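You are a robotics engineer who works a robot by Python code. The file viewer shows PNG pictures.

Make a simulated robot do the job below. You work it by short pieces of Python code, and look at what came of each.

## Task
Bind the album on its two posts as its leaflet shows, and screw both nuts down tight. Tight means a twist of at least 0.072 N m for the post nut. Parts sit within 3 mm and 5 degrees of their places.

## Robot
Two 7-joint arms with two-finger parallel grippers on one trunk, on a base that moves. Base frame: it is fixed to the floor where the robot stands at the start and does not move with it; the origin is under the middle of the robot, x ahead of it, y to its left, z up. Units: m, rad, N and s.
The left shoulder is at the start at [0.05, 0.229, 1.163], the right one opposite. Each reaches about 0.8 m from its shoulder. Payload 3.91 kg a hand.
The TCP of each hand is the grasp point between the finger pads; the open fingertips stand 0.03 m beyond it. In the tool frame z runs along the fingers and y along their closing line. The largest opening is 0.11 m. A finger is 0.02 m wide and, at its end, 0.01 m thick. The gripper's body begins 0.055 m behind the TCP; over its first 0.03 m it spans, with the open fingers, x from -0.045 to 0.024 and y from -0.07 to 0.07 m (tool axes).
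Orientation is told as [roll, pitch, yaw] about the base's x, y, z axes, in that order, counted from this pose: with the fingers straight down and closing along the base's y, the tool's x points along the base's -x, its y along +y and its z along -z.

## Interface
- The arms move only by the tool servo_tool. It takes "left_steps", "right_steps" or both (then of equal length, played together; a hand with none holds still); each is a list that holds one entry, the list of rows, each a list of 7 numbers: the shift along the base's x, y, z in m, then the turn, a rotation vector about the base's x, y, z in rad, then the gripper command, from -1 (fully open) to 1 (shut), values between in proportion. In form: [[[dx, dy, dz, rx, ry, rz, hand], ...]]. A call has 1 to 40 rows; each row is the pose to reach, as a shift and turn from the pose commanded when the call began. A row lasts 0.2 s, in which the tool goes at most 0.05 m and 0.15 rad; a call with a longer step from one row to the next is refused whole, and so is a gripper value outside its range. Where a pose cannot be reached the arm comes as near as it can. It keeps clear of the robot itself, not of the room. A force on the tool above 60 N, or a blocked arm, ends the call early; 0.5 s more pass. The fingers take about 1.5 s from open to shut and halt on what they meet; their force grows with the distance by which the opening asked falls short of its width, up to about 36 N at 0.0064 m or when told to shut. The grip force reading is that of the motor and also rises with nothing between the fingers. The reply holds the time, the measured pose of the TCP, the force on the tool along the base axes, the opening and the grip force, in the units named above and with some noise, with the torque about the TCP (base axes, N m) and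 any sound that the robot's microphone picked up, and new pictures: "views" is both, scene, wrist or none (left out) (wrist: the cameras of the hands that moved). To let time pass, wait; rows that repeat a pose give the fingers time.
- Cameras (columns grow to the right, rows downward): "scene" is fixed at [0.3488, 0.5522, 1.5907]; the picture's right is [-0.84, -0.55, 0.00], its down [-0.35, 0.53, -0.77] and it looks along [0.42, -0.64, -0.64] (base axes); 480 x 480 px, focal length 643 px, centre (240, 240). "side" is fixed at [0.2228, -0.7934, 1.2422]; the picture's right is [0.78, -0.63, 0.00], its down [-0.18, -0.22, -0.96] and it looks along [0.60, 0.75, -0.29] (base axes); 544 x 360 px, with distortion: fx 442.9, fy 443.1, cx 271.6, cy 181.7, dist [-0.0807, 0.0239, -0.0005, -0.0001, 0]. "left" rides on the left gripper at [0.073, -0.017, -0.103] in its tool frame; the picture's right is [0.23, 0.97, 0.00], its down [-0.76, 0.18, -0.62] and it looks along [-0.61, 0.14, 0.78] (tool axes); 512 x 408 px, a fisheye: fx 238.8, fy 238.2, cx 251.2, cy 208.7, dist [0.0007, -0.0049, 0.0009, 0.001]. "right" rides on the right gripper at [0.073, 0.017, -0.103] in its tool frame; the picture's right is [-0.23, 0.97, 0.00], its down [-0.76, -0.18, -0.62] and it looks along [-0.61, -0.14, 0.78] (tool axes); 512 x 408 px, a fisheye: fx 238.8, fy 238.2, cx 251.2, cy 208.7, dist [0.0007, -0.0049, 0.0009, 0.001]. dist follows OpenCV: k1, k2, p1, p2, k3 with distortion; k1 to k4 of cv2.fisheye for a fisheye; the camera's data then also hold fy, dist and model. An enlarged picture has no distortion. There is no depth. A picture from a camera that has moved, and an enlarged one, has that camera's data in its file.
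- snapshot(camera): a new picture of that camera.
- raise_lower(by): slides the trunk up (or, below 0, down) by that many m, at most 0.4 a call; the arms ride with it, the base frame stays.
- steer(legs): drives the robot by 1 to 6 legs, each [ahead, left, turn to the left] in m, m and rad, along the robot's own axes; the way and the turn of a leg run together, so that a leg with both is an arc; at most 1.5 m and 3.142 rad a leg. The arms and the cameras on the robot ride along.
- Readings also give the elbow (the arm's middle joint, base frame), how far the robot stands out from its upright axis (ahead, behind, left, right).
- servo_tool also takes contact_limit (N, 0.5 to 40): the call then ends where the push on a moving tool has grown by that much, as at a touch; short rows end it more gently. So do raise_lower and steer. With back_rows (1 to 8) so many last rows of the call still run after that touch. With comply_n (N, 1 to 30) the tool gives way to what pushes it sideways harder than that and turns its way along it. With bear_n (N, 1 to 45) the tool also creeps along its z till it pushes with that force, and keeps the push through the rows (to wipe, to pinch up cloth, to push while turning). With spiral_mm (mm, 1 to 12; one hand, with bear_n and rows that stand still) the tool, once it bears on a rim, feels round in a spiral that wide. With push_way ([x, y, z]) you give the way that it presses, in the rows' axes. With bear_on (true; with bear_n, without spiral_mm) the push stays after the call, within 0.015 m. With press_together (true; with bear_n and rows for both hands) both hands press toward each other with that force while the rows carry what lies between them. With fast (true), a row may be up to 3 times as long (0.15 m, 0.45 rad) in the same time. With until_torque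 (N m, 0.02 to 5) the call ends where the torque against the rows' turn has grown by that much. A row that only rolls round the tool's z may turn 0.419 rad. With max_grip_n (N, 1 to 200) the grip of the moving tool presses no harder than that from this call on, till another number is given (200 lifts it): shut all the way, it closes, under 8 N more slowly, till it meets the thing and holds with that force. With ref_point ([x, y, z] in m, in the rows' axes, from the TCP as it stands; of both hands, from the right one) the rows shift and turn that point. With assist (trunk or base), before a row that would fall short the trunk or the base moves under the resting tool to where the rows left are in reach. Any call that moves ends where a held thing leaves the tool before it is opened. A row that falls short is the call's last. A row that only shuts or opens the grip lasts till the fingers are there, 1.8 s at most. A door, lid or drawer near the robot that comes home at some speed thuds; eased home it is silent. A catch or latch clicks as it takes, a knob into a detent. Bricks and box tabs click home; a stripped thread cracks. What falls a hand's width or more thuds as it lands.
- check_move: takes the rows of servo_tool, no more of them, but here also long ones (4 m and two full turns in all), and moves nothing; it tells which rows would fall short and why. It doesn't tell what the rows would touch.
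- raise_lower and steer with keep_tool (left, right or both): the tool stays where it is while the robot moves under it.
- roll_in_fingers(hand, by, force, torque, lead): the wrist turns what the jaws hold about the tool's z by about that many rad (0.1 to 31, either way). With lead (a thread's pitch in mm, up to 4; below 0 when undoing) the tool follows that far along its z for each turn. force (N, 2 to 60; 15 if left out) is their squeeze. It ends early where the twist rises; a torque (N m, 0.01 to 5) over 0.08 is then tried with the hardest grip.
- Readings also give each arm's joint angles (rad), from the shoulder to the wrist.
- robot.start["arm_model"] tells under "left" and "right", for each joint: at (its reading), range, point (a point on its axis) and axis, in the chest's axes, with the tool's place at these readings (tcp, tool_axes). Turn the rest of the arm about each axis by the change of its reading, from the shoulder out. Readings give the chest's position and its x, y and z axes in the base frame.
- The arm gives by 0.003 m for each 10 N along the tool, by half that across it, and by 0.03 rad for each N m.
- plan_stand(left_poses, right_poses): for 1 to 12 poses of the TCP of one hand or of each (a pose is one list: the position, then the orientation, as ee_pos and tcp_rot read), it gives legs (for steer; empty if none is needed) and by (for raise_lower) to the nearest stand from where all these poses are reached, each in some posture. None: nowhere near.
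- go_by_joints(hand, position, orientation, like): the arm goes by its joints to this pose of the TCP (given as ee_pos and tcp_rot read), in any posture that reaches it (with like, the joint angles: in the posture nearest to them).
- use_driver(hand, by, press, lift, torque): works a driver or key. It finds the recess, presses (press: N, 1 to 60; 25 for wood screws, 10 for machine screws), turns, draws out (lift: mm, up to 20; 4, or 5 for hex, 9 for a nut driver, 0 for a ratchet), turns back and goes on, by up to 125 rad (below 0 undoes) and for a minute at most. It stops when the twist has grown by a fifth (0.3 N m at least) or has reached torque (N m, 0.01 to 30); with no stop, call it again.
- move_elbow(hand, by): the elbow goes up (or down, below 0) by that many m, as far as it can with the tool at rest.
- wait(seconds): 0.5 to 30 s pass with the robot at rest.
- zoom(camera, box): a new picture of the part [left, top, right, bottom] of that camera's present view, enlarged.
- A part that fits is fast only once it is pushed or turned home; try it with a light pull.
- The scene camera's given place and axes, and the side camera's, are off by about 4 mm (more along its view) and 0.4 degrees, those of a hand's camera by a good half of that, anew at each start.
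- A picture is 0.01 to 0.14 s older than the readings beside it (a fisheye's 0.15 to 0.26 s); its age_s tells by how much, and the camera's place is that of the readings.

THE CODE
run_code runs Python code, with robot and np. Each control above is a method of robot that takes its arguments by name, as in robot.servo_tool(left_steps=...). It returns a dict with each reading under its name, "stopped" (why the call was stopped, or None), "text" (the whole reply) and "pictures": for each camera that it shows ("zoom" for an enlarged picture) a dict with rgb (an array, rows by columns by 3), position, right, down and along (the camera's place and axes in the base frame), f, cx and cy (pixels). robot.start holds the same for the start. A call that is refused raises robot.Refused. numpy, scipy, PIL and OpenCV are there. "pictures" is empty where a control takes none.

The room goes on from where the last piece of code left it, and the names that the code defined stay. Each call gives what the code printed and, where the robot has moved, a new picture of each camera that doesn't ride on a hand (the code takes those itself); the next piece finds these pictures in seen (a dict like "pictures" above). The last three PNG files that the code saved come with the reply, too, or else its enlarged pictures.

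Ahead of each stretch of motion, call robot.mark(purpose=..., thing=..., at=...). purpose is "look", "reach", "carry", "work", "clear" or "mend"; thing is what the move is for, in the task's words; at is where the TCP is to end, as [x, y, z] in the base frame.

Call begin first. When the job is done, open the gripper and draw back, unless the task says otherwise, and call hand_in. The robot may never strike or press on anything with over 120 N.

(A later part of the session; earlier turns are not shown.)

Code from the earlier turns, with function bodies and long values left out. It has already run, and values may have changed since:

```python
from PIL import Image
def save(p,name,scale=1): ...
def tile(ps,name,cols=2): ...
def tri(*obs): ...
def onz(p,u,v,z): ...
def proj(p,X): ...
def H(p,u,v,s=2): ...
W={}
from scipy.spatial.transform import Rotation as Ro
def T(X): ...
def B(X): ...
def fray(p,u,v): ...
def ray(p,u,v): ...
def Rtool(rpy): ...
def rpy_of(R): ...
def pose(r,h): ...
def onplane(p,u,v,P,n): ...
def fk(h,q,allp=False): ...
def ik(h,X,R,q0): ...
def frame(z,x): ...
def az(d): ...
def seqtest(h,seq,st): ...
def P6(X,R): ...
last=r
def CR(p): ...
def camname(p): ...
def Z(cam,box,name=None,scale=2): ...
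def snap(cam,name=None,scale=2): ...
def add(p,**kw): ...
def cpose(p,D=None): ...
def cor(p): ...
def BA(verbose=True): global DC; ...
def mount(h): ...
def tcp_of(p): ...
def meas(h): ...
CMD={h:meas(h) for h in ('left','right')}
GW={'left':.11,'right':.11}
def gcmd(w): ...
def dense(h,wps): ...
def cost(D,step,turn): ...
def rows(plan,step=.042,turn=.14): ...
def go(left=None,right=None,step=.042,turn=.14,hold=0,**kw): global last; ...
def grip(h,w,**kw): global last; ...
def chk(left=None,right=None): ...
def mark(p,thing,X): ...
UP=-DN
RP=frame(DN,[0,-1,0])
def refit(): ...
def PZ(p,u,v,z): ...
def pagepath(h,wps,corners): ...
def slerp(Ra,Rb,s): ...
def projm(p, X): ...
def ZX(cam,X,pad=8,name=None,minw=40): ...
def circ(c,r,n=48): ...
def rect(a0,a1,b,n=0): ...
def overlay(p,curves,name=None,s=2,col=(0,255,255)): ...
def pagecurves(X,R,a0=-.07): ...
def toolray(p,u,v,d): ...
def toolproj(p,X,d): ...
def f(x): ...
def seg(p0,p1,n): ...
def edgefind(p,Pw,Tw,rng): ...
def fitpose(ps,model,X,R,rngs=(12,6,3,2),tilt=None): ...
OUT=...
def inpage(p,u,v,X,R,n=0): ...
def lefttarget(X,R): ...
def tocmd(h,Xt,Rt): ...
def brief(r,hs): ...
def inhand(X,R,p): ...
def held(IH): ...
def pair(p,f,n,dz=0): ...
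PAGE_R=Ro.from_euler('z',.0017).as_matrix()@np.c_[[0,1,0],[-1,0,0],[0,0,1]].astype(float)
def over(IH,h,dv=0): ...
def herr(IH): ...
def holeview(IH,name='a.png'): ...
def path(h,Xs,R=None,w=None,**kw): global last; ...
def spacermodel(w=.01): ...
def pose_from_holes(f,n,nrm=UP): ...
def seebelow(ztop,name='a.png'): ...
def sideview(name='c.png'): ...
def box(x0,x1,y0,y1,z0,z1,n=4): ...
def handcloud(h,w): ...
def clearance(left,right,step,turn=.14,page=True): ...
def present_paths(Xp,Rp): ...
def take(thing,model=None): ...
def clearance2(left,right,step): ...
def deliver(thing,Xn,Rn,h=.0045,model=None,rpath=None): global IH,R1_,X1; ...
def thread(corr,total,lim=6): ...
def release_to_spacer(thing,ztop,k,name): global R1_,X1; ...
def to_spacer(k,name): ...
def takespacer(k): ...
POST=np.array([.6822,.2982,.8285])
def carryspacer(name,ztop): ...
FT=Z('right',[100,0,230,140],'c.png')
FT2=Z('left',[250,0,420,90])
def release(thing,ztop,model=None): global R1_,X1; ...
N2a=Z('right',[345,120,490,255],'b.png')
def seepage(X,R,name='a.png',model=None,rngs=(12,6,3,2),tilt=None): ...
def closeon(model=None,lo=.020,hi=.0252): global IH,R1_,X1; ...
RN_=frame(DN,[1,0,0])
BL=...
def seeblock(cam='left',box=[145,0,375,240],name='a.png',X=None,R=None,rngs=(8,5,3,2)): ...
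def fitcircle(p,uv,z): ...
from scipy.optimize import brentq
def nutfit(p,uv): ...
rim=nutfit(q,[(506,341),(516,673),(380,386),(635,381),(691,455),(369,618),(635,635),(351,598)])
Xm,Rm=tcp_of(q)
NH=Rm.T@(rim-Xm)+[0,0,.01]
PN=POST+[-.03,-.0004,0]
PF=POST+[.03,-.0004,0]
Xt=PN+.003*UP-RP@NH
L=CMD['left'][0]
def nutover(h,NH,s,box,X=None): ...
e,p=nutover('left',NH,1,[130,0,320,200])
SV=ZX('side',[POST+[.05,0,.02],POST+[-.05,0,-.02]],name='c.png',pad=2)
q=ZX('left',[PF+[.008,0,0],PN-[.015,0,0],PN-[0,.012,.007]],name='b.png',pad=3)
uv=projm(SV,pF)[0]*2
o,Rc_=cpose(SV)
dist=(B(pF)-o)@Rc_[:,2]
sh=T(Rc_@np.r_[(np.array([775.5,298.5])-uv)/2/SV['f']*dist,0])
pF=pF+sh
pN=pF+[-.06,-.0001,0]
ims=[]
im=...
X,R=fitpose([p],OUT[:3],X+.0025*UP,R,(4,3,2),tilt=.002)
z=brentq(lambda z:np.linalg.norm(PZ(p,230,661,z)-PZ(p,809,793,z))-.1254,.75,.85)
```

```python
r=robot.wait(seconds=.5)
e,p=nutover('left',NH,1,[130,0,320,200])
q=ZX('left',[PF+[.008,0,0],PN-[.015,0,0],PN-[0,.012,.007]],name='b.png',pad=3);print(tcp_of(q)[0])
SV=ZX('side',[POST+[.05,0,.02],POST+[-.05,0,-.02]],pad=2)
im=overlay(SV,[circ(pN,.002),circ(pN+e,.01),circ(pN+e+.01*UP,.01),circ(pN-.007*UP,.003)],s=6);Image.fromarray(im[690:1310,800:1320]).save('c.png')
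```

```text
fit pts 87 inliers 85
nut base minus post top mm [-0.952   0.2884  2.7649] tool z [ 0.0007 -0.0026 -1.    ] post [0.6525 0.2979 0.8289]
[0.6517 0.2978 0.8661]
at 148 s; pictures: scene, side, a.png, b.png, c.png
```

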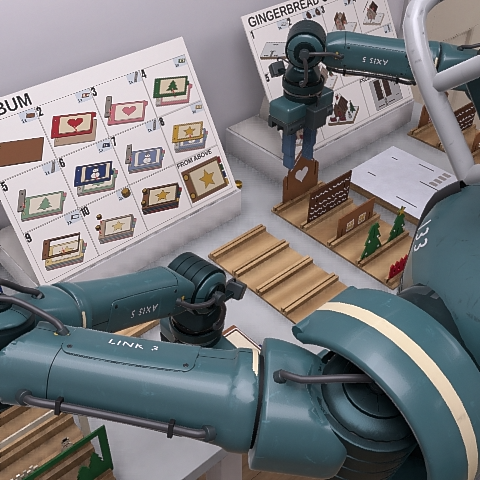

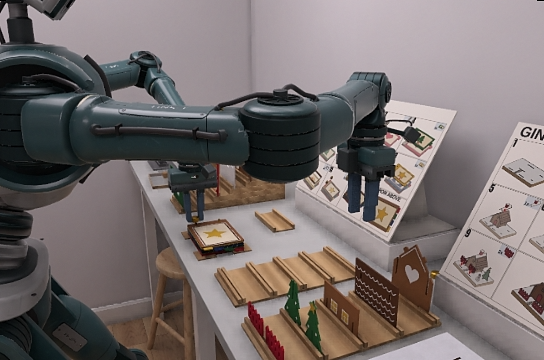

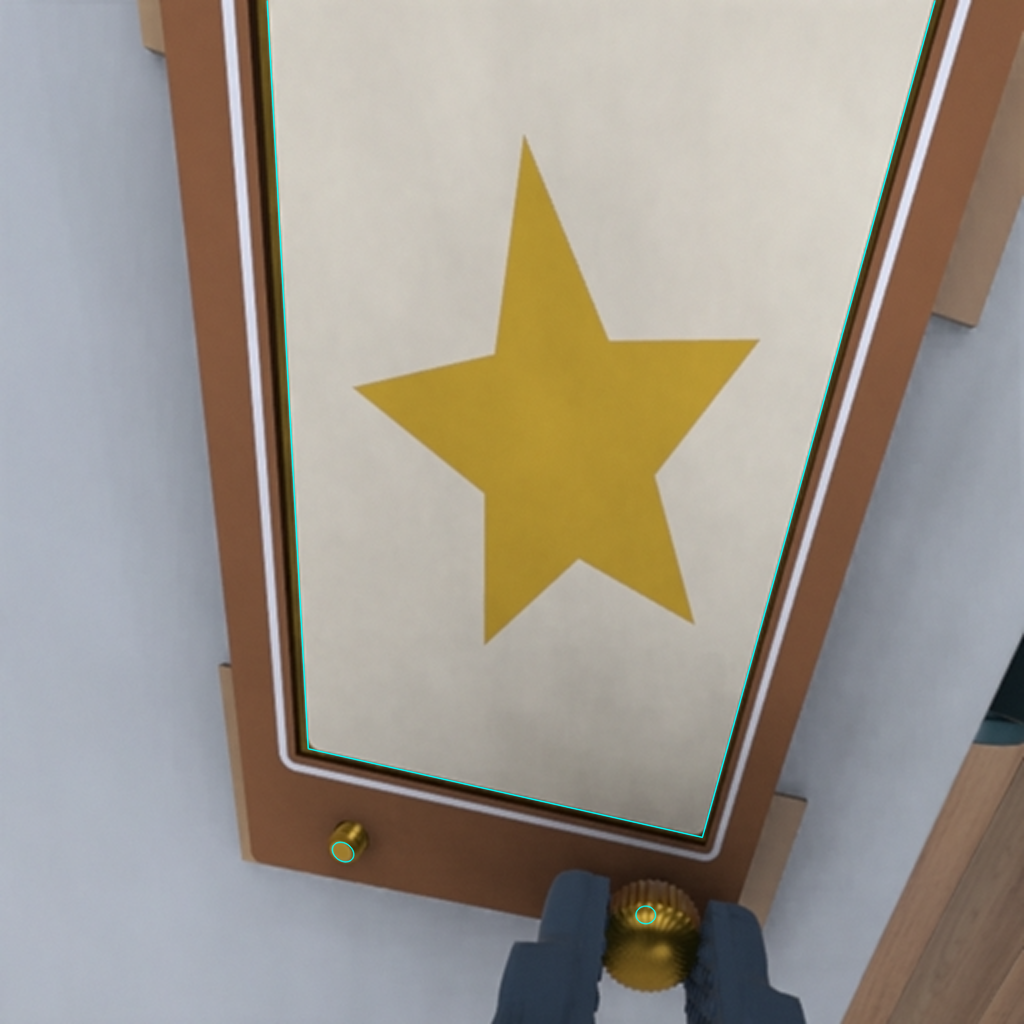

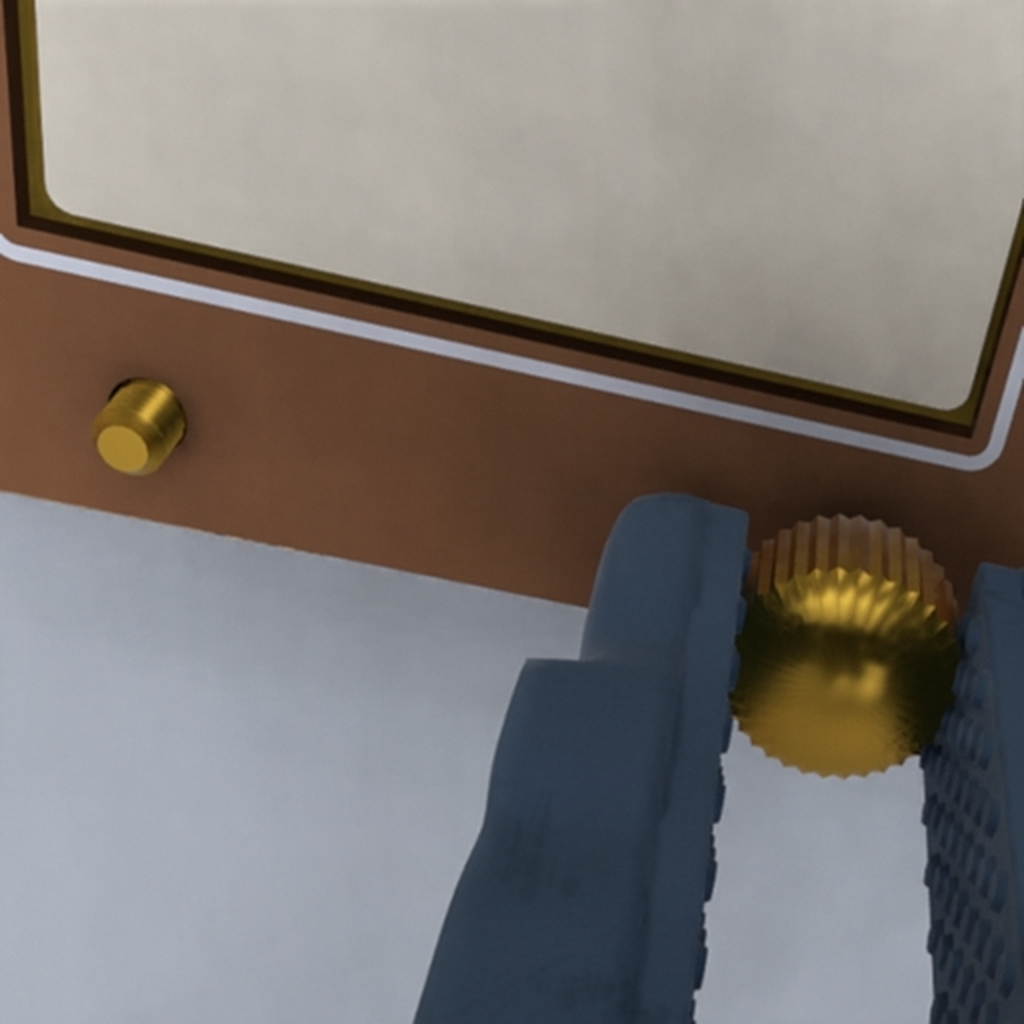

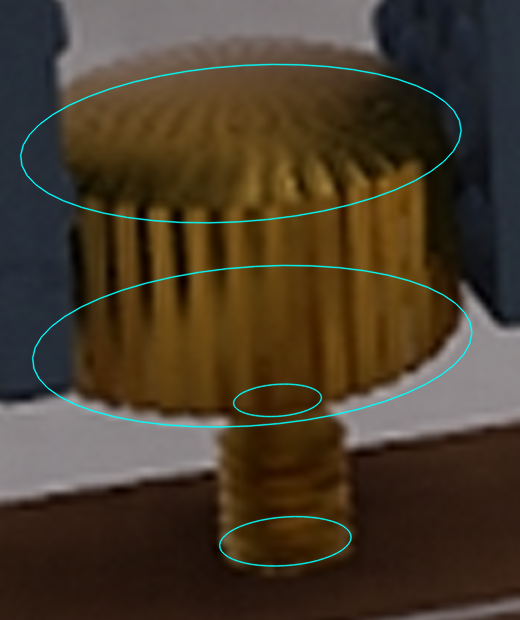

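```python
X0=CMD['left'][0]+[.0011,-.0004,0]
path('left',[X0-z*UP for z in (0,.0005,.0013,.0021,.0029,.0037,.0044,.0051,.0058,.0065,.0072)],contact_limit=3)
def nutcheck():
    global e,SV
    r=robot.wait(seconds=.5);print('F',T(r['left_ft_force']),'M',T(r['left_wrist_torque']),meas('left')[0])
    e,p=nutover('left',NH,1,[130,0,320,200])
    SV=ZX('side',[POST+[.05,0,.02],POST+[-.05,0,-.02]],pad=2,name='c.png')
nutcheck()
```

```text
t 150.3 stopped: stopped in row 11 (left hand): the force on the tool changed by as much as was asked; the commanded pose now lies on the row's line, as far along as the tool got
  > left joints allow a turn about the tool's z of: [2.793, -3.142]
  > stopped in row 11 (left hand): the force on the tool changed by as much as was asked; the commanded pose now lies on the row's line, as far along as the tool got
  left at [0.6526 0.2969 0.8628] off(mm) [-0.86 -0.02  4.05] rot off [ 0.0012 -0.0037  0.0034] F [-0.1  0.1  0.1] M [-0.   -0.03 -0.01] w 0.0176 gf 19.9 q [1.766, 0.75, -2.192, 2.187, -1.749, 1.093, -0.133] elbow [0.6  0.55 1.19]
  trunk [-0.378, 0.125]
F [-0.6831  0.2311 -0.9   ] M [ 0.0148 -0.0167  0.01  ] [0.6526 0.2969 0.8628]
fit pts 87 inliers 86
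nut base minus post top mm [-0.1248 -0.7466 -2.7016] tool z [ 0.0036  0.0012 -1.    ] post [0.6527 0.2982 0.8311]
at 151 s; pictures: scene, side, a.png, c.png
```

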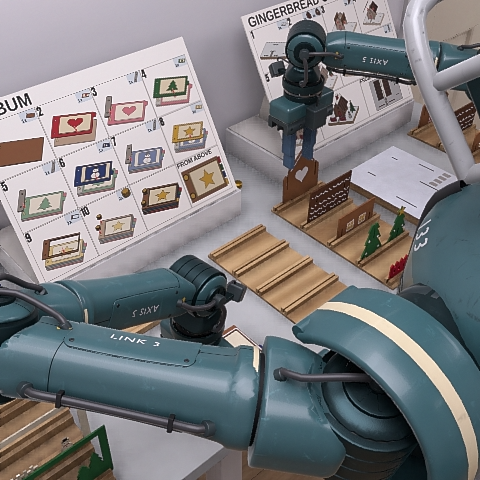

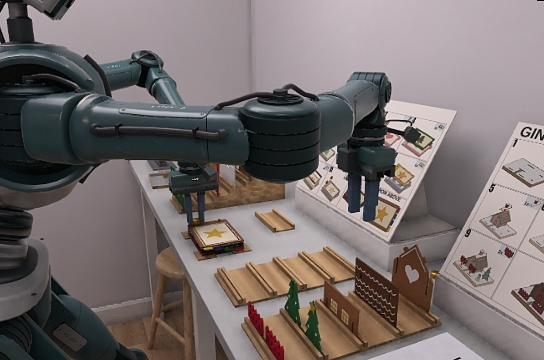

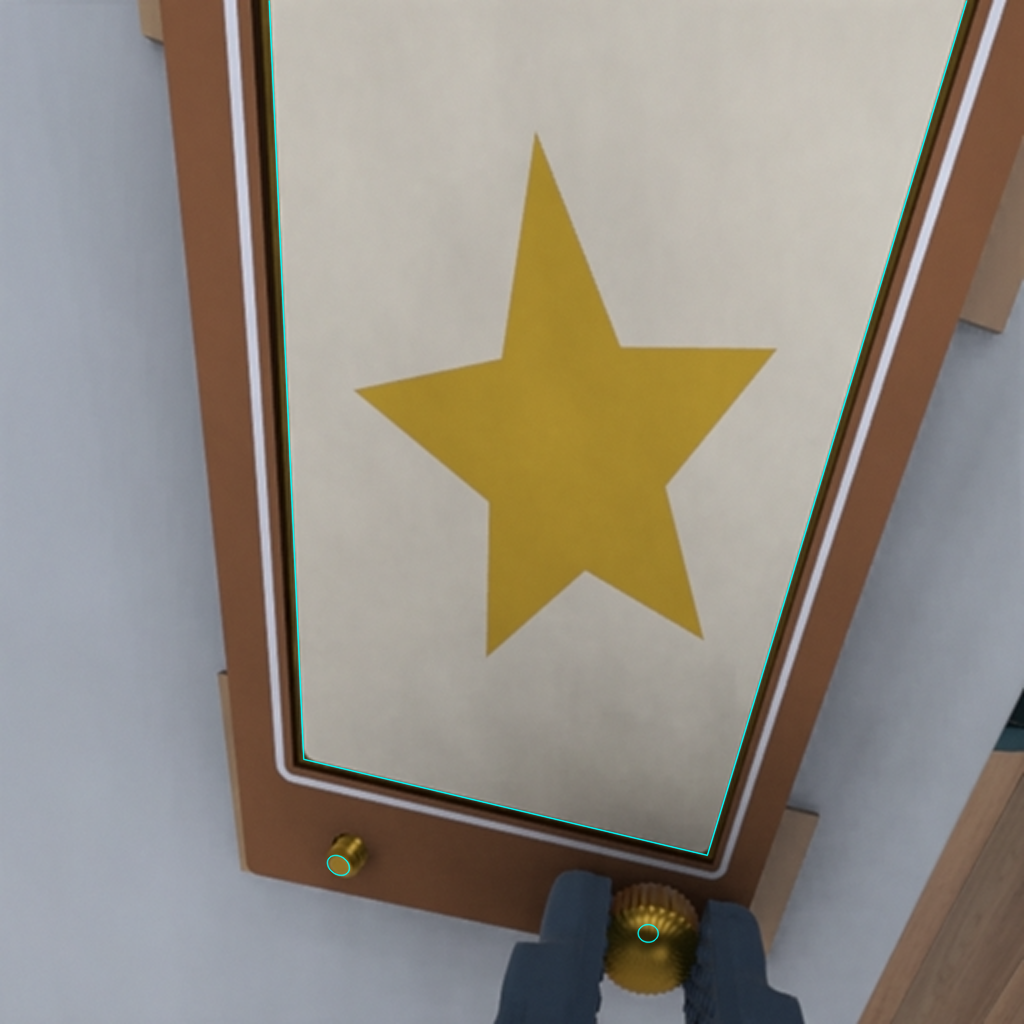

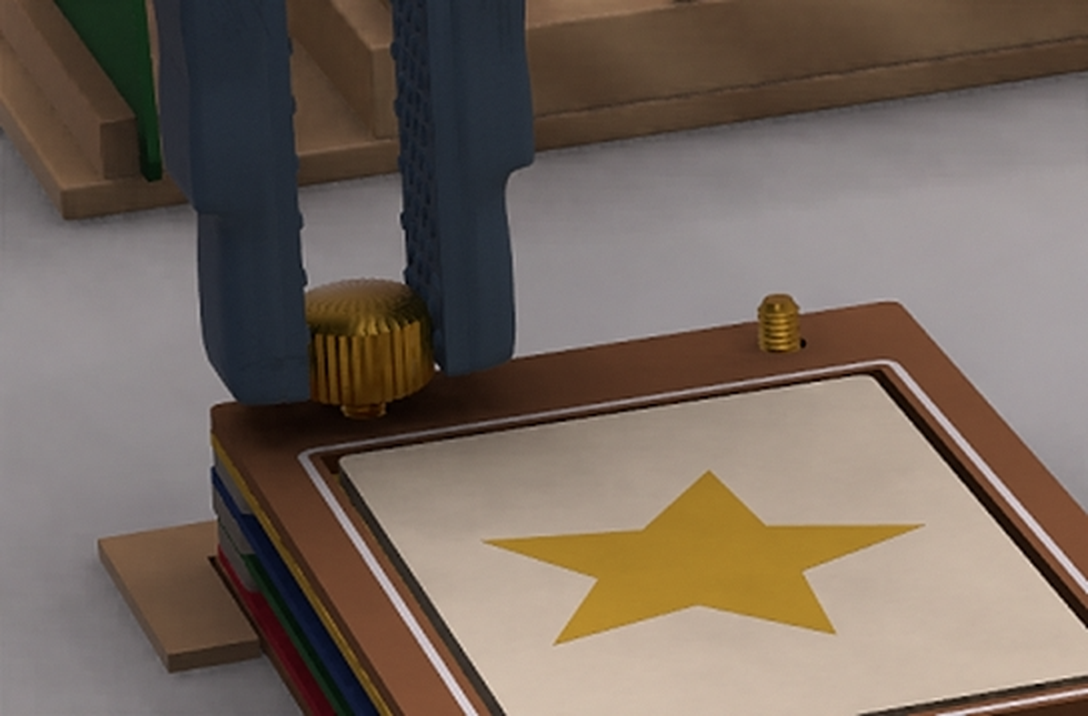

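```python
mark('work','near post nut',PN+[0,0,-.007+.0345])
r=robot.roll_in_fingers(hand='left',by=6.3,force=15,torque=.12,lead=1.25);print(r['text'])
CMD['left']=meas('left');print(CMD['left'])
SV=ZX('side',[POST+[.05,0,.02],POST+[-.05,0,-.02]],pad=2,name='c.png')
q=Z('left',[190,110,310,215],'b.png')
```

```text
time: 167.0
left_ee_pos: [0.7063, 0.1181, 0.8598]
left_tcp_rot: [-0.002, -0.009, 1.287]
left_ft_force: [-0.4, 0.9, -0.2]
left_mean force: [0.27, 0.0, -0.22]
left_wrist_torque: [0.02, -0.04, 0.02]
left_grip_width: 0.0286
left_grip_force: 0.1
left_joint angles: [1.379, 0.859, -1.749, 2.185, -1.866, 1.391, -0.229]
left_elbow: [0.7037, 0.4119, 1.1127]
right_ee_pos: [0.8046, -0.3188, 0.9876]
right_tcp_rot: [0.001, 0.002, 2.874]
right_ft_force: [0.8, 0.8, 0.2]
right_mean force: [0.44, 0.1, -0.08]
right_wrist_torque: [0.0, 0.0, -0.06]
right_grip_width: 0.0361
right_grip_force: 0.0
right_joint angles: [1.534, 0.665, -1.445, 1.368, -1.621, 1.663, 0.707]
right_elbow: [0.5241, -0.4261, 1.1492]
trunk travel left (down, up): [-0.378, 0.125]
robot x, y, heading: [0.3309, 0.0428, -0.255]
stands out: [0.648, 0.295, 0.514, 0.471]
chest position: [0.3327, 0.0431, 1.1564]
chest axes: [[0.9666, -0.2562, 0.0], [0.2562, 0.9666, -0.0001], [0.0, 0.0001, 1.0]]
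fingers rolled: 6.301
strokes: 4
(array([0.6528, 0.2978, 0.8604]), array([[-0.0225, -0.9997,  0.0005],
       [-0.9997,  0.0225,  0.0071],
       [-0.0071, -0.0003, -1.    ]]))
at 167 s; pictures: scene, side, c.png, b.png
```

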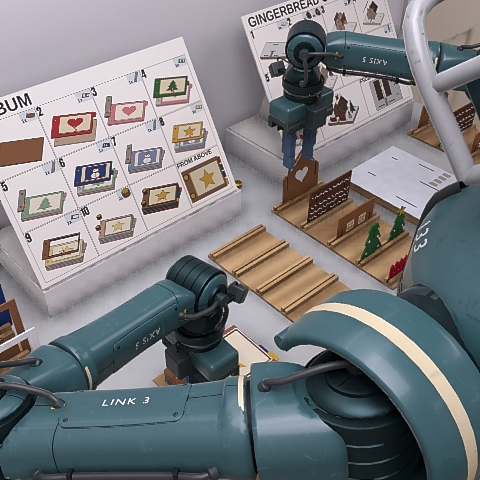

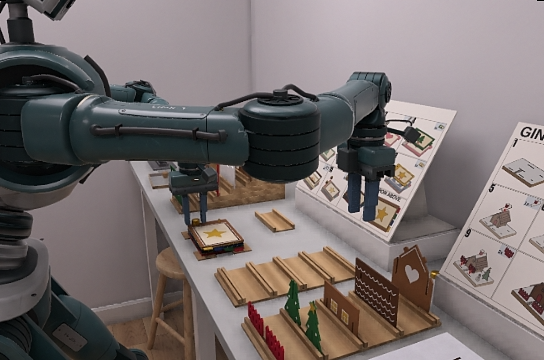

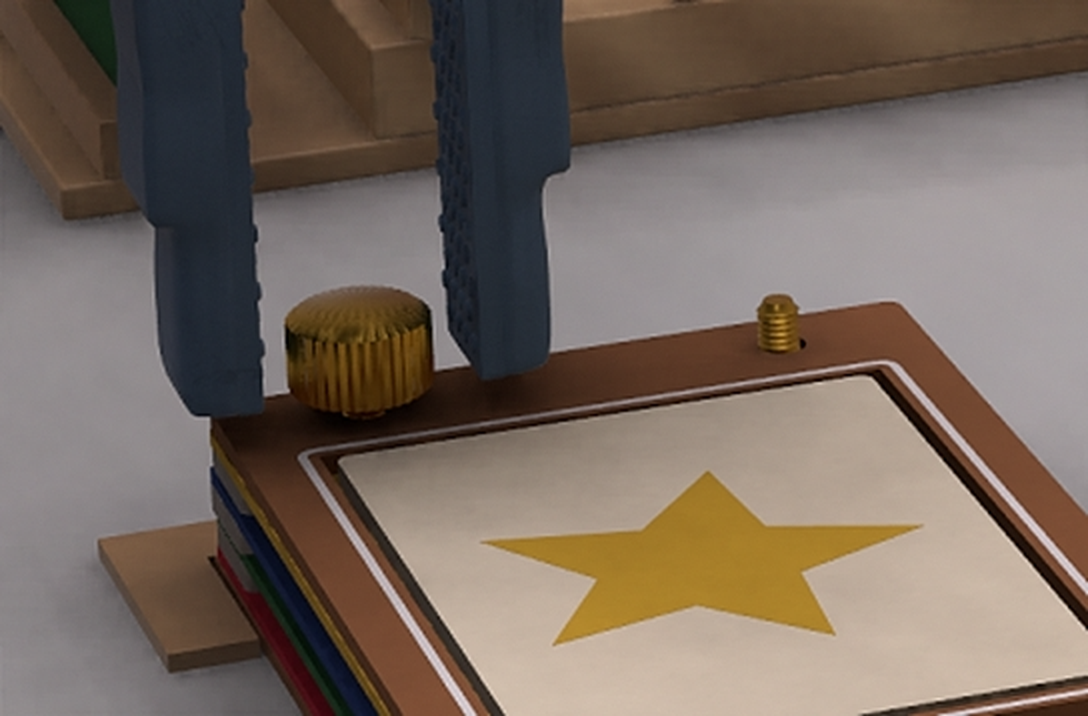

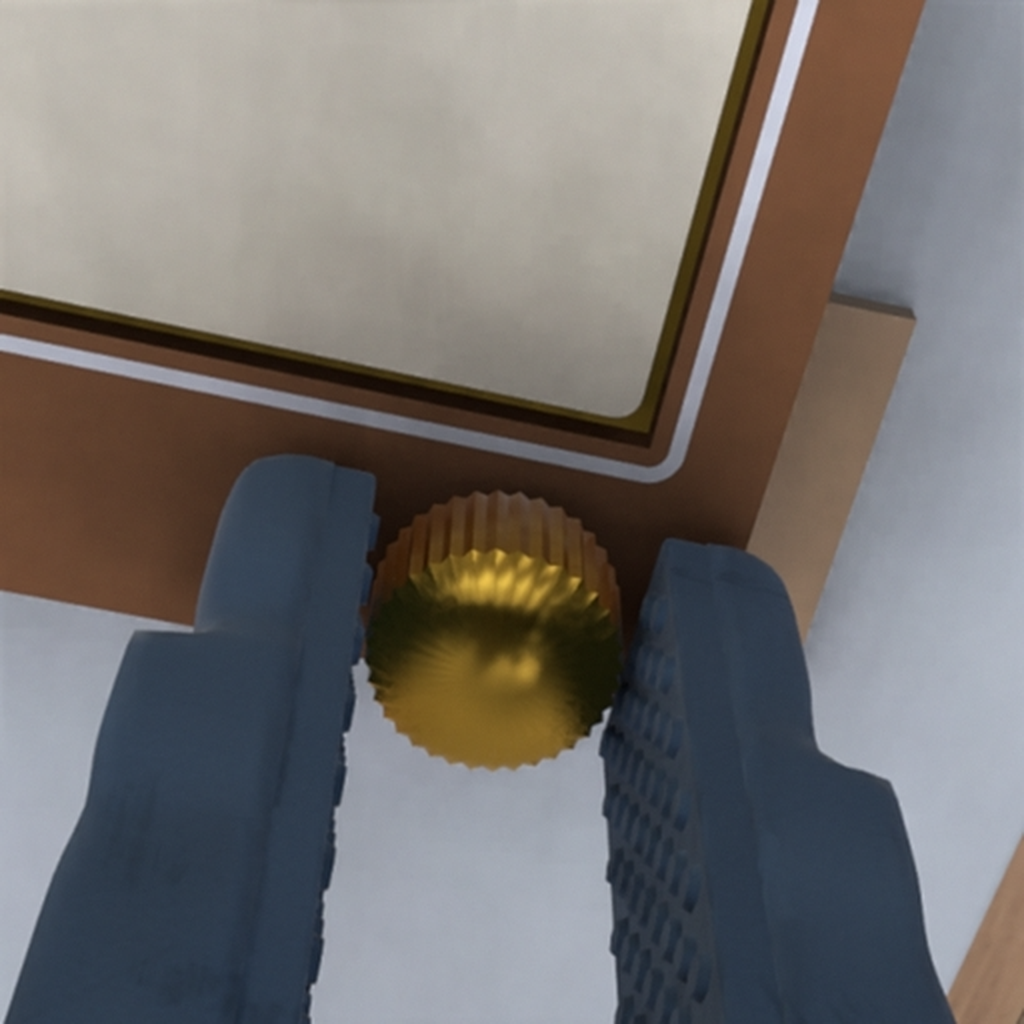

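```python
def roll(h,**kw):
    r=robot.roll_in_fingers(hand=h,**kw)
    print('\n'.join(l for l in r['text'].split('\n') if not l.startswith(({'left':'right','right':'left'}[h],'chest','stands','robot x'))))
    CMD[h]=meas(h);GW[h]=r[h+'_grip_width'];print(CMD[h]);return r
r=roll('left',by=24,force=15,torque=.12,lead=1.2)
SV=ZX('side',[POST+[.05,0,.02],POST+[-.05,0,-.02]],pad=2,name='c.png')
q=Z('left',[190,110,310,215],'b.png')
```

```text
time: 215.6
left_ee_pos: [0.706, 0.1174, 0.8596]
left_tcp_rot: [-0.001, -0.008, 1.629]
left_ft_force: [0.1, -1.3, 1.0]
left_mean force: [0.05, -0.49, 0.17]
left_wrist_torque: [0.01, 0.01, 0.01]
left_grip_width: 0.0286
left_grip_force: 0.0
left_joint angles: [0.906, 0.827, -1.22, 2.182, -2.021, 1.689, -0.003]
left_elbow: [0.6663, 0.414, 1.0263]
trunk travel left (down, up): [-0.377, 0.126]
fingers rolled: 19.111
strokes: 9
stopped: the twist at the wrist rose to the torque asked for
(array([0.652 , 0.2952, 0.8583]), array([[ 0.3126, -0.9499, -0.0012],
       [-0.9499, -0.3126,  0.0059],
       [-0.006 , -0.0007, -1.    ]]))
at 216 s; pictures: scene, side, c.png, b.png
```

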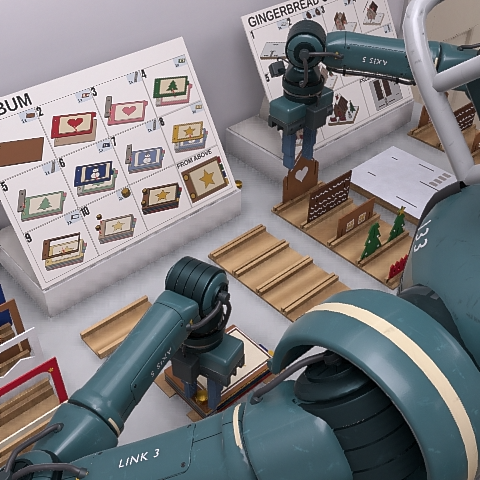

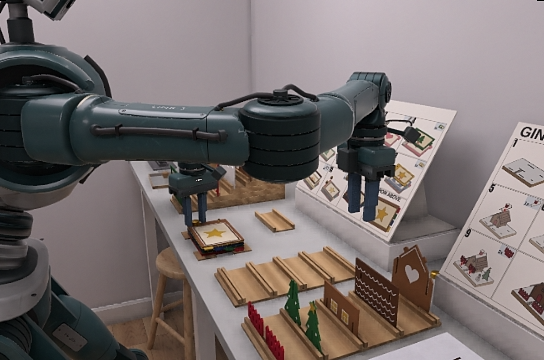

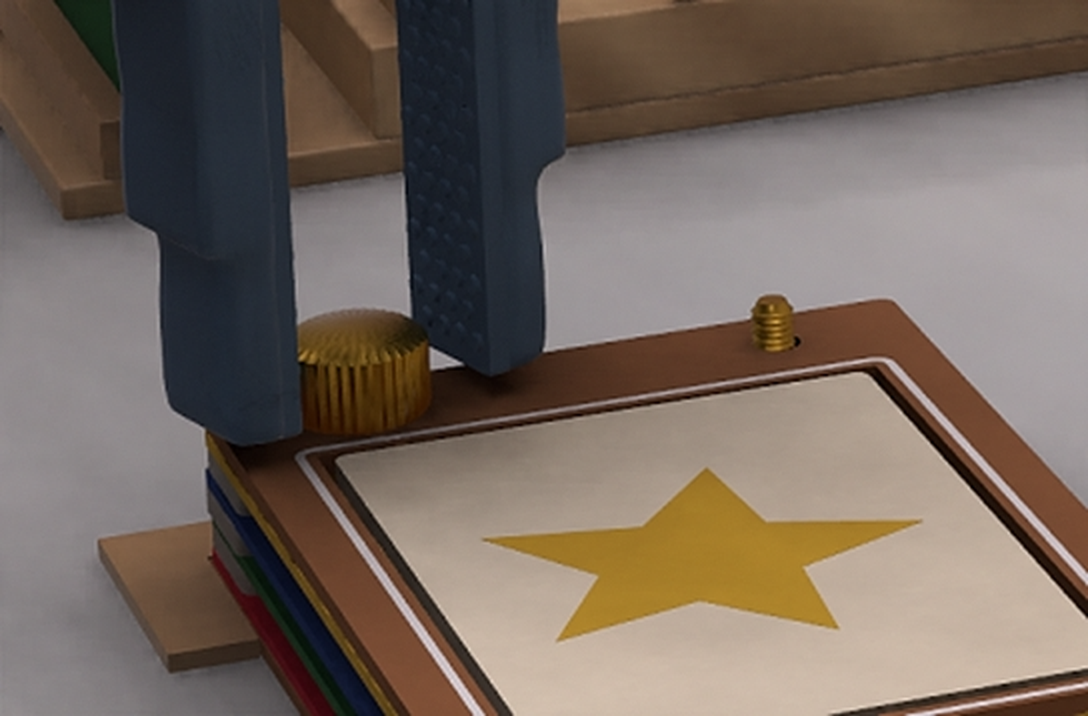

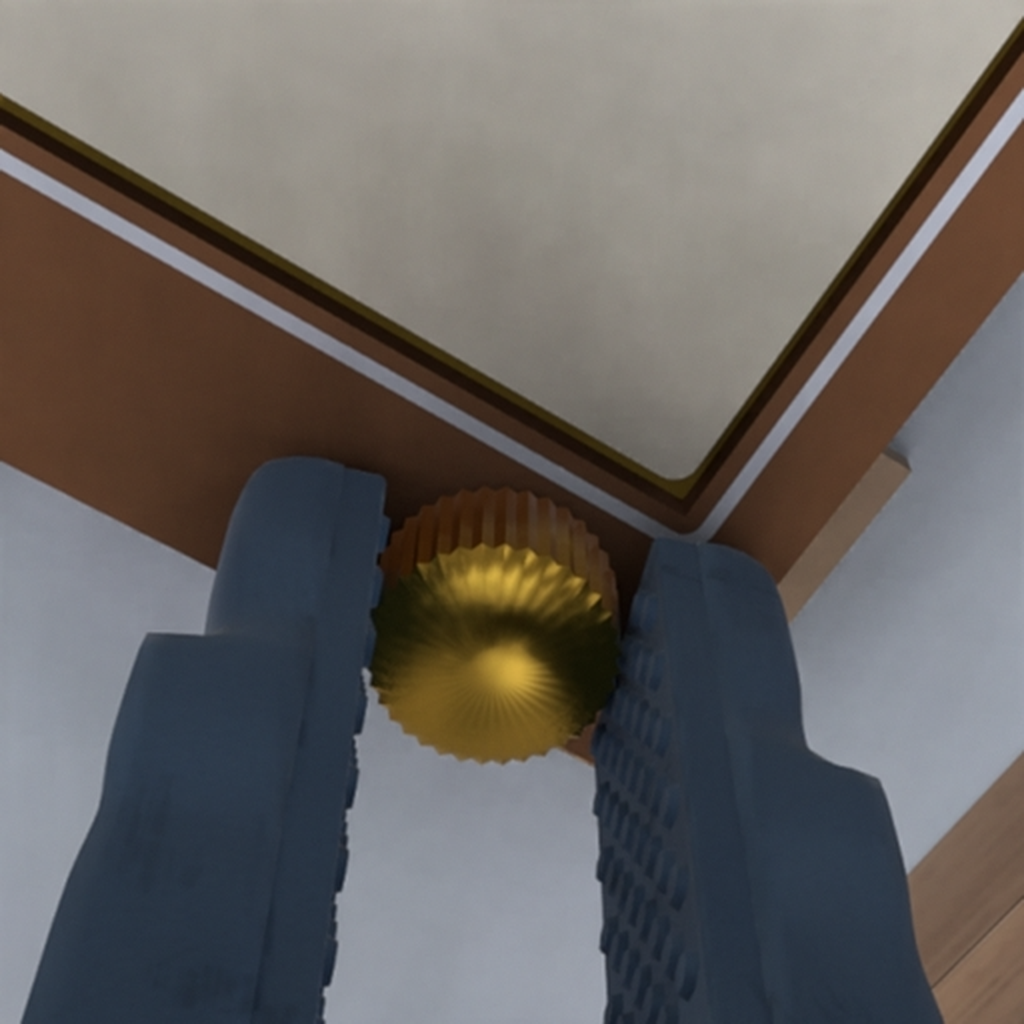

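```python
save(FT2,'a.png',2)
WR=Z('scene',[250,10,400,175],'b.png')
SB=Z('side',[0,140,240,360],'c.png')
```

```text
at 216 s; pictures: a.png, b.png, c.png
```

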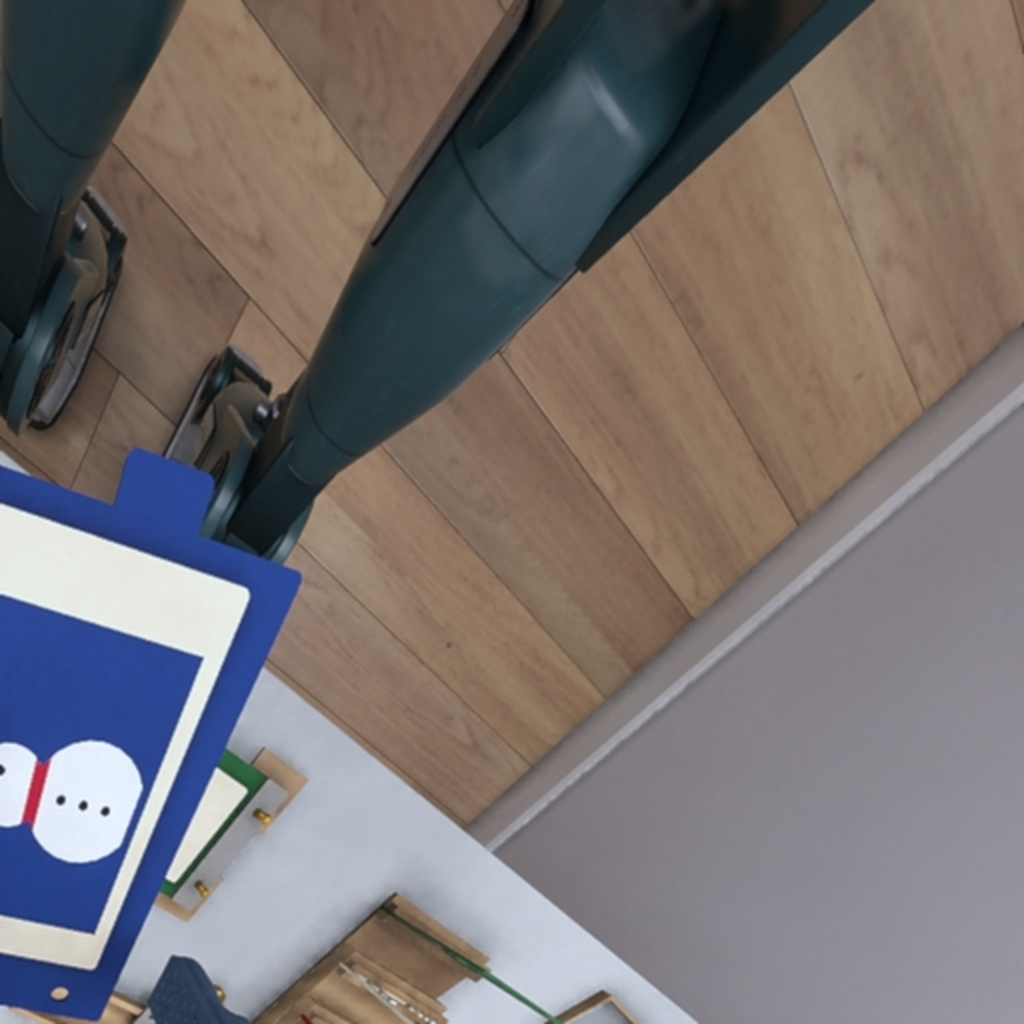

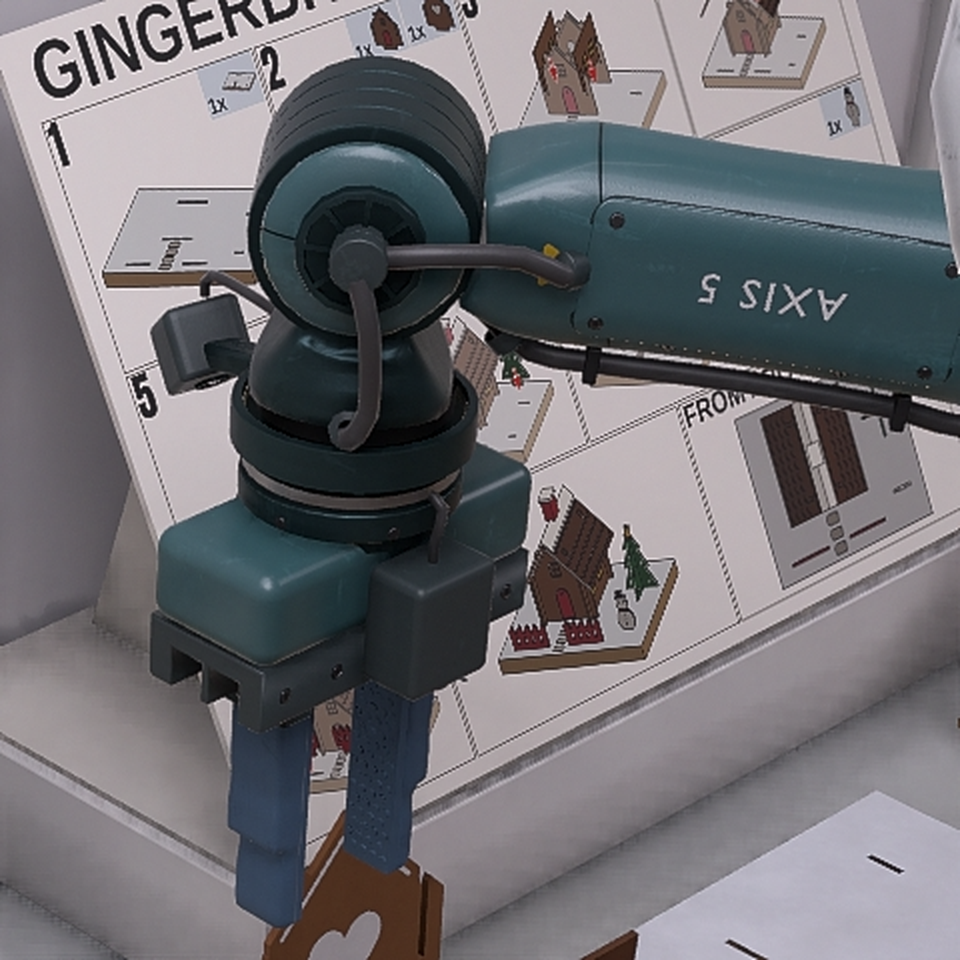

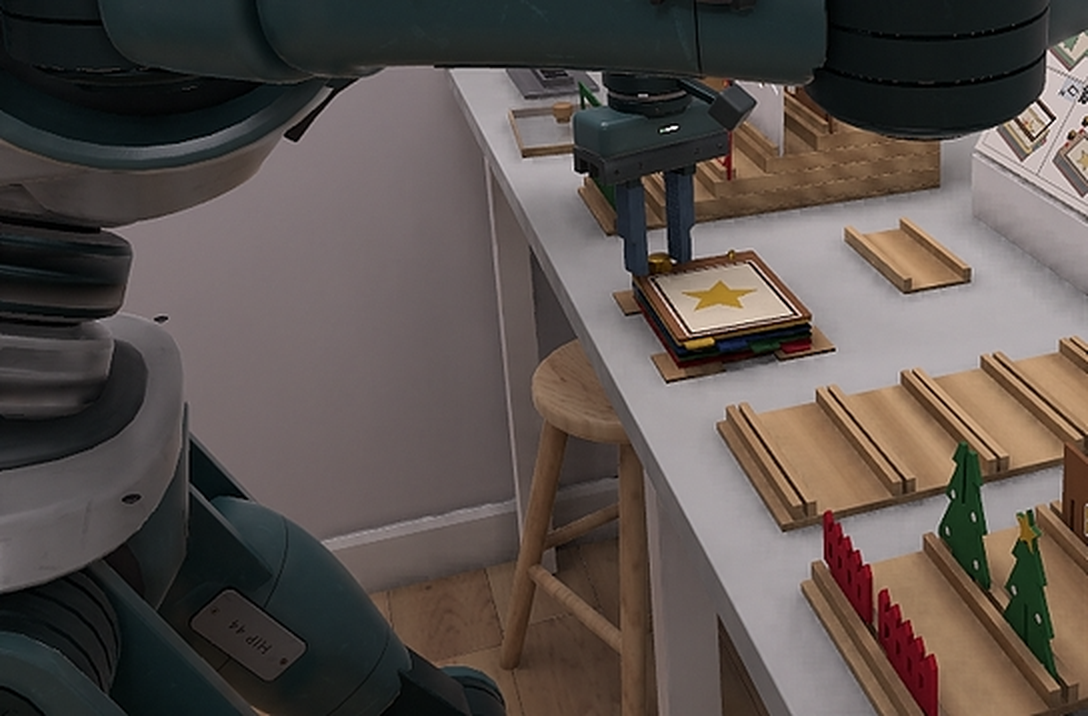

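```python
k,er=tri((cor(FT),440/2,325/2),(cor(FT2),222/2,487/2));print('left knee inner hub',T(k),er)
k,er=tri((cor(FT),640/2,778/2),(cor(FT2),48/2,365/2));print('right knee inner hub',T(k),er)
print('toe',PZ(FT2,40,428,.01),'knee front',PZ(FT2,15,435,T(k)[2]))
for nm,u,v,vv in [('pelvis front',188,430,.127),('thigh',330,555,.25),('knee',505,700,.25),('chest',340,95,.127)]:
    print(nm,T(onplane(cor(SB),u/2,v/2,B([0,vv,0]),B([0,1,0]))))
print('leg',T(onplane(cor(SB),718/2,700/2,B([0,.24,0]),B([0,1,0]))),T(onplane(cor(SB),660/2,700/2,B([0,.24,0]),B([0,1,0]))))
q_=last['right_joint angles'];X,R,P=fk('right',q_,True);ch=T(r['chest position']);print('wrist',P[5]+ch,X+ch,meas('right')[0])
wc=P[5]+ch;fa=P[5]-P[3];fa/=np.linalg.norm(fa);ax=np.cross(UP,fa);ax/=np.linalg.norm(ax)
print([(d,projm(WR,wc+d*ax)[0]*2) for d in (0,.03,.04,.05)],'px per mm',WR['f']*2/np.linalg.norm(B(wc)-WR['position'])/1e3)
for nm,u,v,z in [('album base corner',90,368,.797),('gin base corner',62,665,.797),('gin base back',588,577,.797),('nut2',310,486,.808),('board corner',204,423,.865)]: print(nm,PZ(N2a,u,v,z))
for u0,v0,hd in [(.36,.12,20),(.38,.10,15),(.37,.11,18),(.35,.127,22)]:
    Rz=Ro.from_euler('z',hd,degrees=True).as_matrix();st=np.array([u0,v0,1.157]);qq=np.array(q_);print('stand',u0,v0,hd)
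    for nm,X in [('pre',[.9,-.118,.98]),('nut',[1.04,-.117,.83]),('post',[.712,.298,.86])]:
        qq,e1,e2=ik('right',Rz.T@(np.array(X)-st),Rz.T@RN_,qq);print('  ',nm,np.round(qq,2),round(e1,4),np.round(Rz@fk('right',qq,True)[2][3]+st,2))
```

```text
left knee inner hub [0.3863 0.2692 0.2453] [0.002945205659953208, 0.00294520565995322]
right knee inner hub [0.4795 0.0385 0.5081] [0.00015772098600744475, 0.0001577209860073981]
toe [0.4035 0.0175 0.01  ] knee front [0.5259 0.0326 0.5081]
pelvis front [0.3303 0.127  0.8405]
thigh [0.3933 0.25   0.6646]
knee [0.5033 0.25   0.5047]
chest [0.4351 0.127  1.0331]
leg [0.6712 0.24   0.4575] [0.6228 0.24   0.4732]
wrist [ 0.858  -0.1001  1.1753] [ 0.8582 -0.1003  0.9853] [ 0.8594 -0.0979  0.9868]
[(0, array([373.5679, 205.9828])), (0.03, array([358.906 , 251.2081])), (0.04, array([353.8694, 266.7438])), (0.05, array([348.7552, 282.5187]))] px per mm 3.5087415361937633
album base corner [ 0.9648 -0.0592  0.797 ]
gin base corner [ 0.9653 -0.1928  0.797 ]
gin base back [ 1.1684 -0.1932  0.797 ]
nut2 [ 1.04   -0.1158  0.808 ]
board corner [ 0.9649 -0.0494  0.865 ]
stand 0.36 0.12 20
   pre [ 1.5   1.31 -1.44  1.77 -1.58  1.63  0.81] 0.0 [ 0.68 -0.32  1.15]
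   nut [ 1.28  0.82 -1.5   0.85 -1.63  1.33  0.37] 0.0 [ 0.76 -0.2   1.09]
   post [ 1.25  0.13 -1.55  1.61 -1.89  1.56  1.82] 0.0 [0.77 0.   1.06]
stand 0.38 0.1 15
   pre [ 1.5   1.16 -1.44  1.79 -1.59  1.64  0.89] 0.0 [ 0.7  -0.34  1.15]
   nut [ 1.29  0.7  -1.5   0.88 -1.66  1.35  0.44] 0.0 [ 0.77 -0.22  1.09]
   post [ 1.25 -0.05 -1.57  1.49 -1.9   1.56  1.8 ] 0.0 [0.76 0.   1.06]
stand 0.37 0.11 18
   pre [ 1.5   1.25 -1.44  1.79 -1.58  1.64  0.85] 0.0 [ 0.69 -0.33  1.15]
   nut [ 1.28  0.78 -1.5   0.88 -1.64  1.34  0.42] 0.0 [ 0.77 -0.22  1.09]
   post [ 1.25  0.05 -1.56  1.56 -1.89  1.56  1.82] 0.0 [0.77 0.   1.06]
stand 0.35 0.127 22
   pre [ 1.5   1.36 -1.45  1.75 -1.58  1.63  0.77] 0.0 [ 0.67 -0.31  1.15]
   nut [ 1.27  0.86 -1.49  0.81 -1.61  1.33  0.33] 0.0 [ 0.76 -0.19  1.09]
   post [ 1.25  0.2  -1.54  1.65 -1.89  1.56  1.82] 0.0 [0.77 0.   1.06]
at 216 s; pictures: none, as the robot has not moved
```

```python
print(meas('left')); print(meas('right')); print(CMD); print(GW)
p=snap('scene','a.png'); p=snap('side','b.png')
```

```text
(array([0.652 , 0.2952, 0.8583]), array([[ 0.3126, -0.9499, -0.0012],
       [-0.9499, -0.3126,  0.0059],
       [-0.006 , -0.0007, -1.    ]]))
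(array([ 0.8594, -0.0979,  0.9868]), array([[ 1.    , -0.0044,  0.0024],
       [-0.0044, -1.    ,  0.002 ],
       [ 0.0023, -0.002 , -1.    ]]))
{'left': (array([0.652 , 0.2952, 0.8583]), array([[ 0.3126, -0.9499, -0.0012],
       [-0.9499, -0.3126,  0.0059],
       [-0.006 , -0.0007, -1.    ]])), 'right': (array([ 0.86 , -0.1  ,  0.985]), array([[ 1.,  0.,  0.],
       [ 0., -1.,  0.],
       [ 0.,  0., -1.]]))}
{'left': 0.0286, 'right': 0.036}
at 216 s; pictures: a.png, b.png
```

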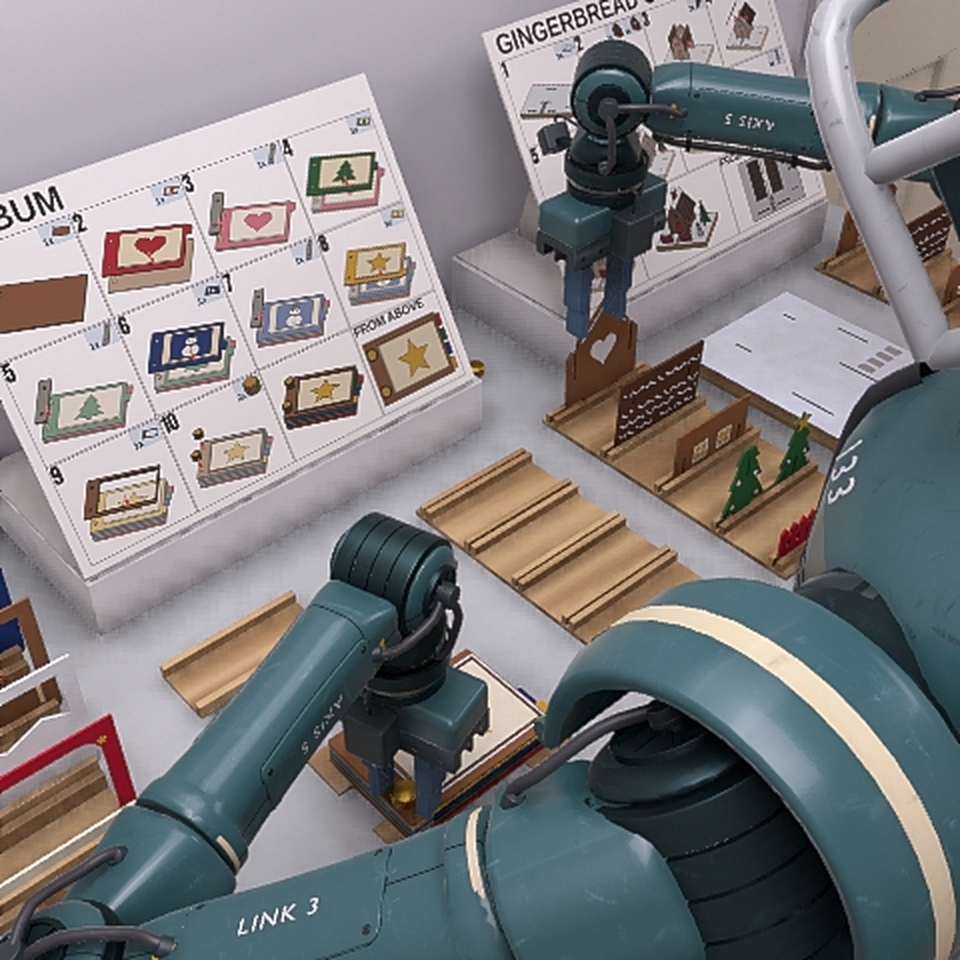

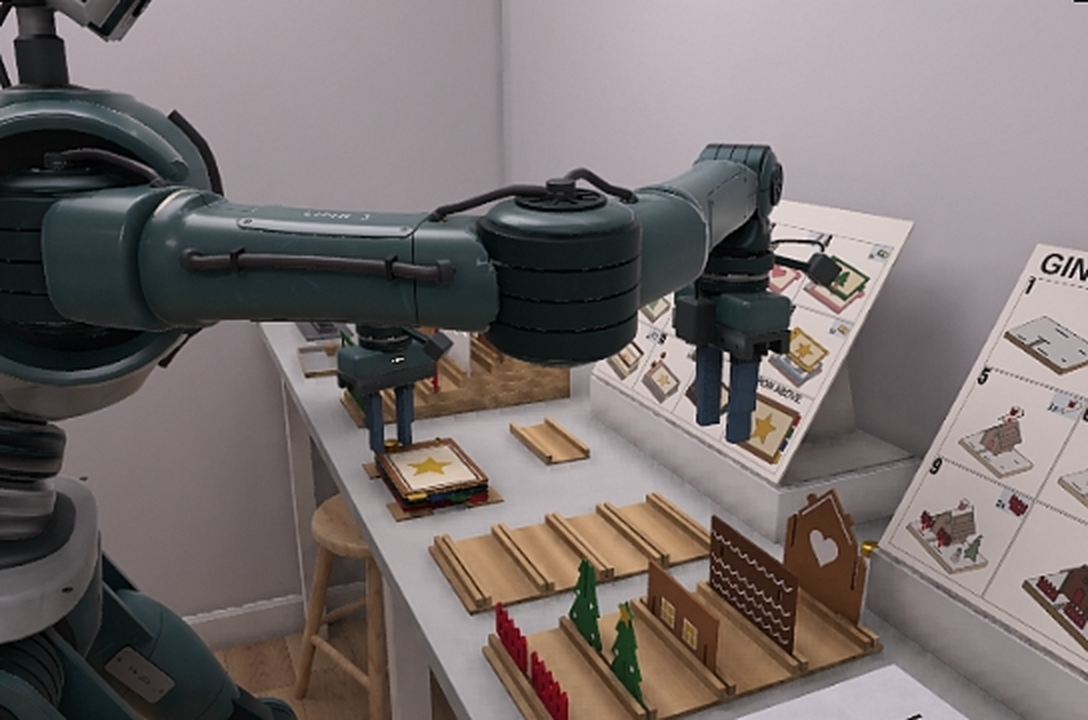

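```python
Xl,Rl=CMD['left']
wl=[(Xl+[0,0,.03],None),(Xl+[-.005,.005,.08],None),(np.array([.58,.38,1.03]),None)]
print(robot.check_move(**rows(dict(left=wl),.04))['text'])
mark('clear','post nut',wl[-1][0])
r=go(left=wl,step=.04)
print(r['text'])
p=ZX('side',[PN,PF],pad=20,name='a.png')
p=ZX('scene',[PN,PF],pad=25,name='b.png')
```

```text
every row is in reach
t 217.5 stopped: None
  > left joints allow a turn about the tool's z of: [2.967, -2.967]
  left at [0.5809 0.3807 1.0295] off(mm) [ 0.92  0.71 -0.45] rot off [-0.0005 -0.0013 -0.0001] F [0.9 0.5 0.5] M [0.   0.02 0.02] w 0.0286 gf 0.1 q [1.358, 1.269, -1.044, 2.503, -1.347, 1.819, -0.01] elbow [0.47 0.65 1.14]
  trunk [-0.377, 0.126]
time: 217.5
left_ee_pos: [0.6595, 0.2178, 1.0305]
left_tcp_rot: [-0.001, -0.006, 1.628]
left_ft_force: [1.0, 0.3, 0.5]
left_wrist_torque: [0.01, 0.02, 0.02]
left_grip_width: 0.0286
left_grip_force: 0.1
left_joint angles: [1.358, 1.269, -1.044, 2.503, -1.347, 1.819, -0.01]
left_elbow: [0.6199, 0.5044, 1.143]
right_ee_pos: [0.8046, -0.3189, 0.9874]
right_tcp_rot: [0.001, 0.002, 2.874]
right_ft_force: [-0.1, -0.4, 0.6]
right_wrist_torque: [-0.01, -0.02, 0.0]
right_grip_width: 0.0361
right_grip_force: 0.0
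right_joint angles: [1.532, 0.665, -1.447, 1.368, -1.621, 1.663, 0.707]
right_elbow: [0.5241, -0.4261, 1.1492]
left joints allow a turn about the tool's z of: [2.967, -2.967]
trunk travel left (down, up): [-0.377, 0.126]
robot x, y, heading: [0.3309, 0.0428, -0.256]
stands out: [0.648, 0.295, 0.583, 0.471]
chest position: [0.3327, 0.0429, 1.1566]
chest axes: [[0.9666, -0.2563, 0.0], [0.2563, 0.9666, 0.0], [0.0, 0.0, 1.0]]
at 217 s; pictures: scene, side, a.png, b.png
```

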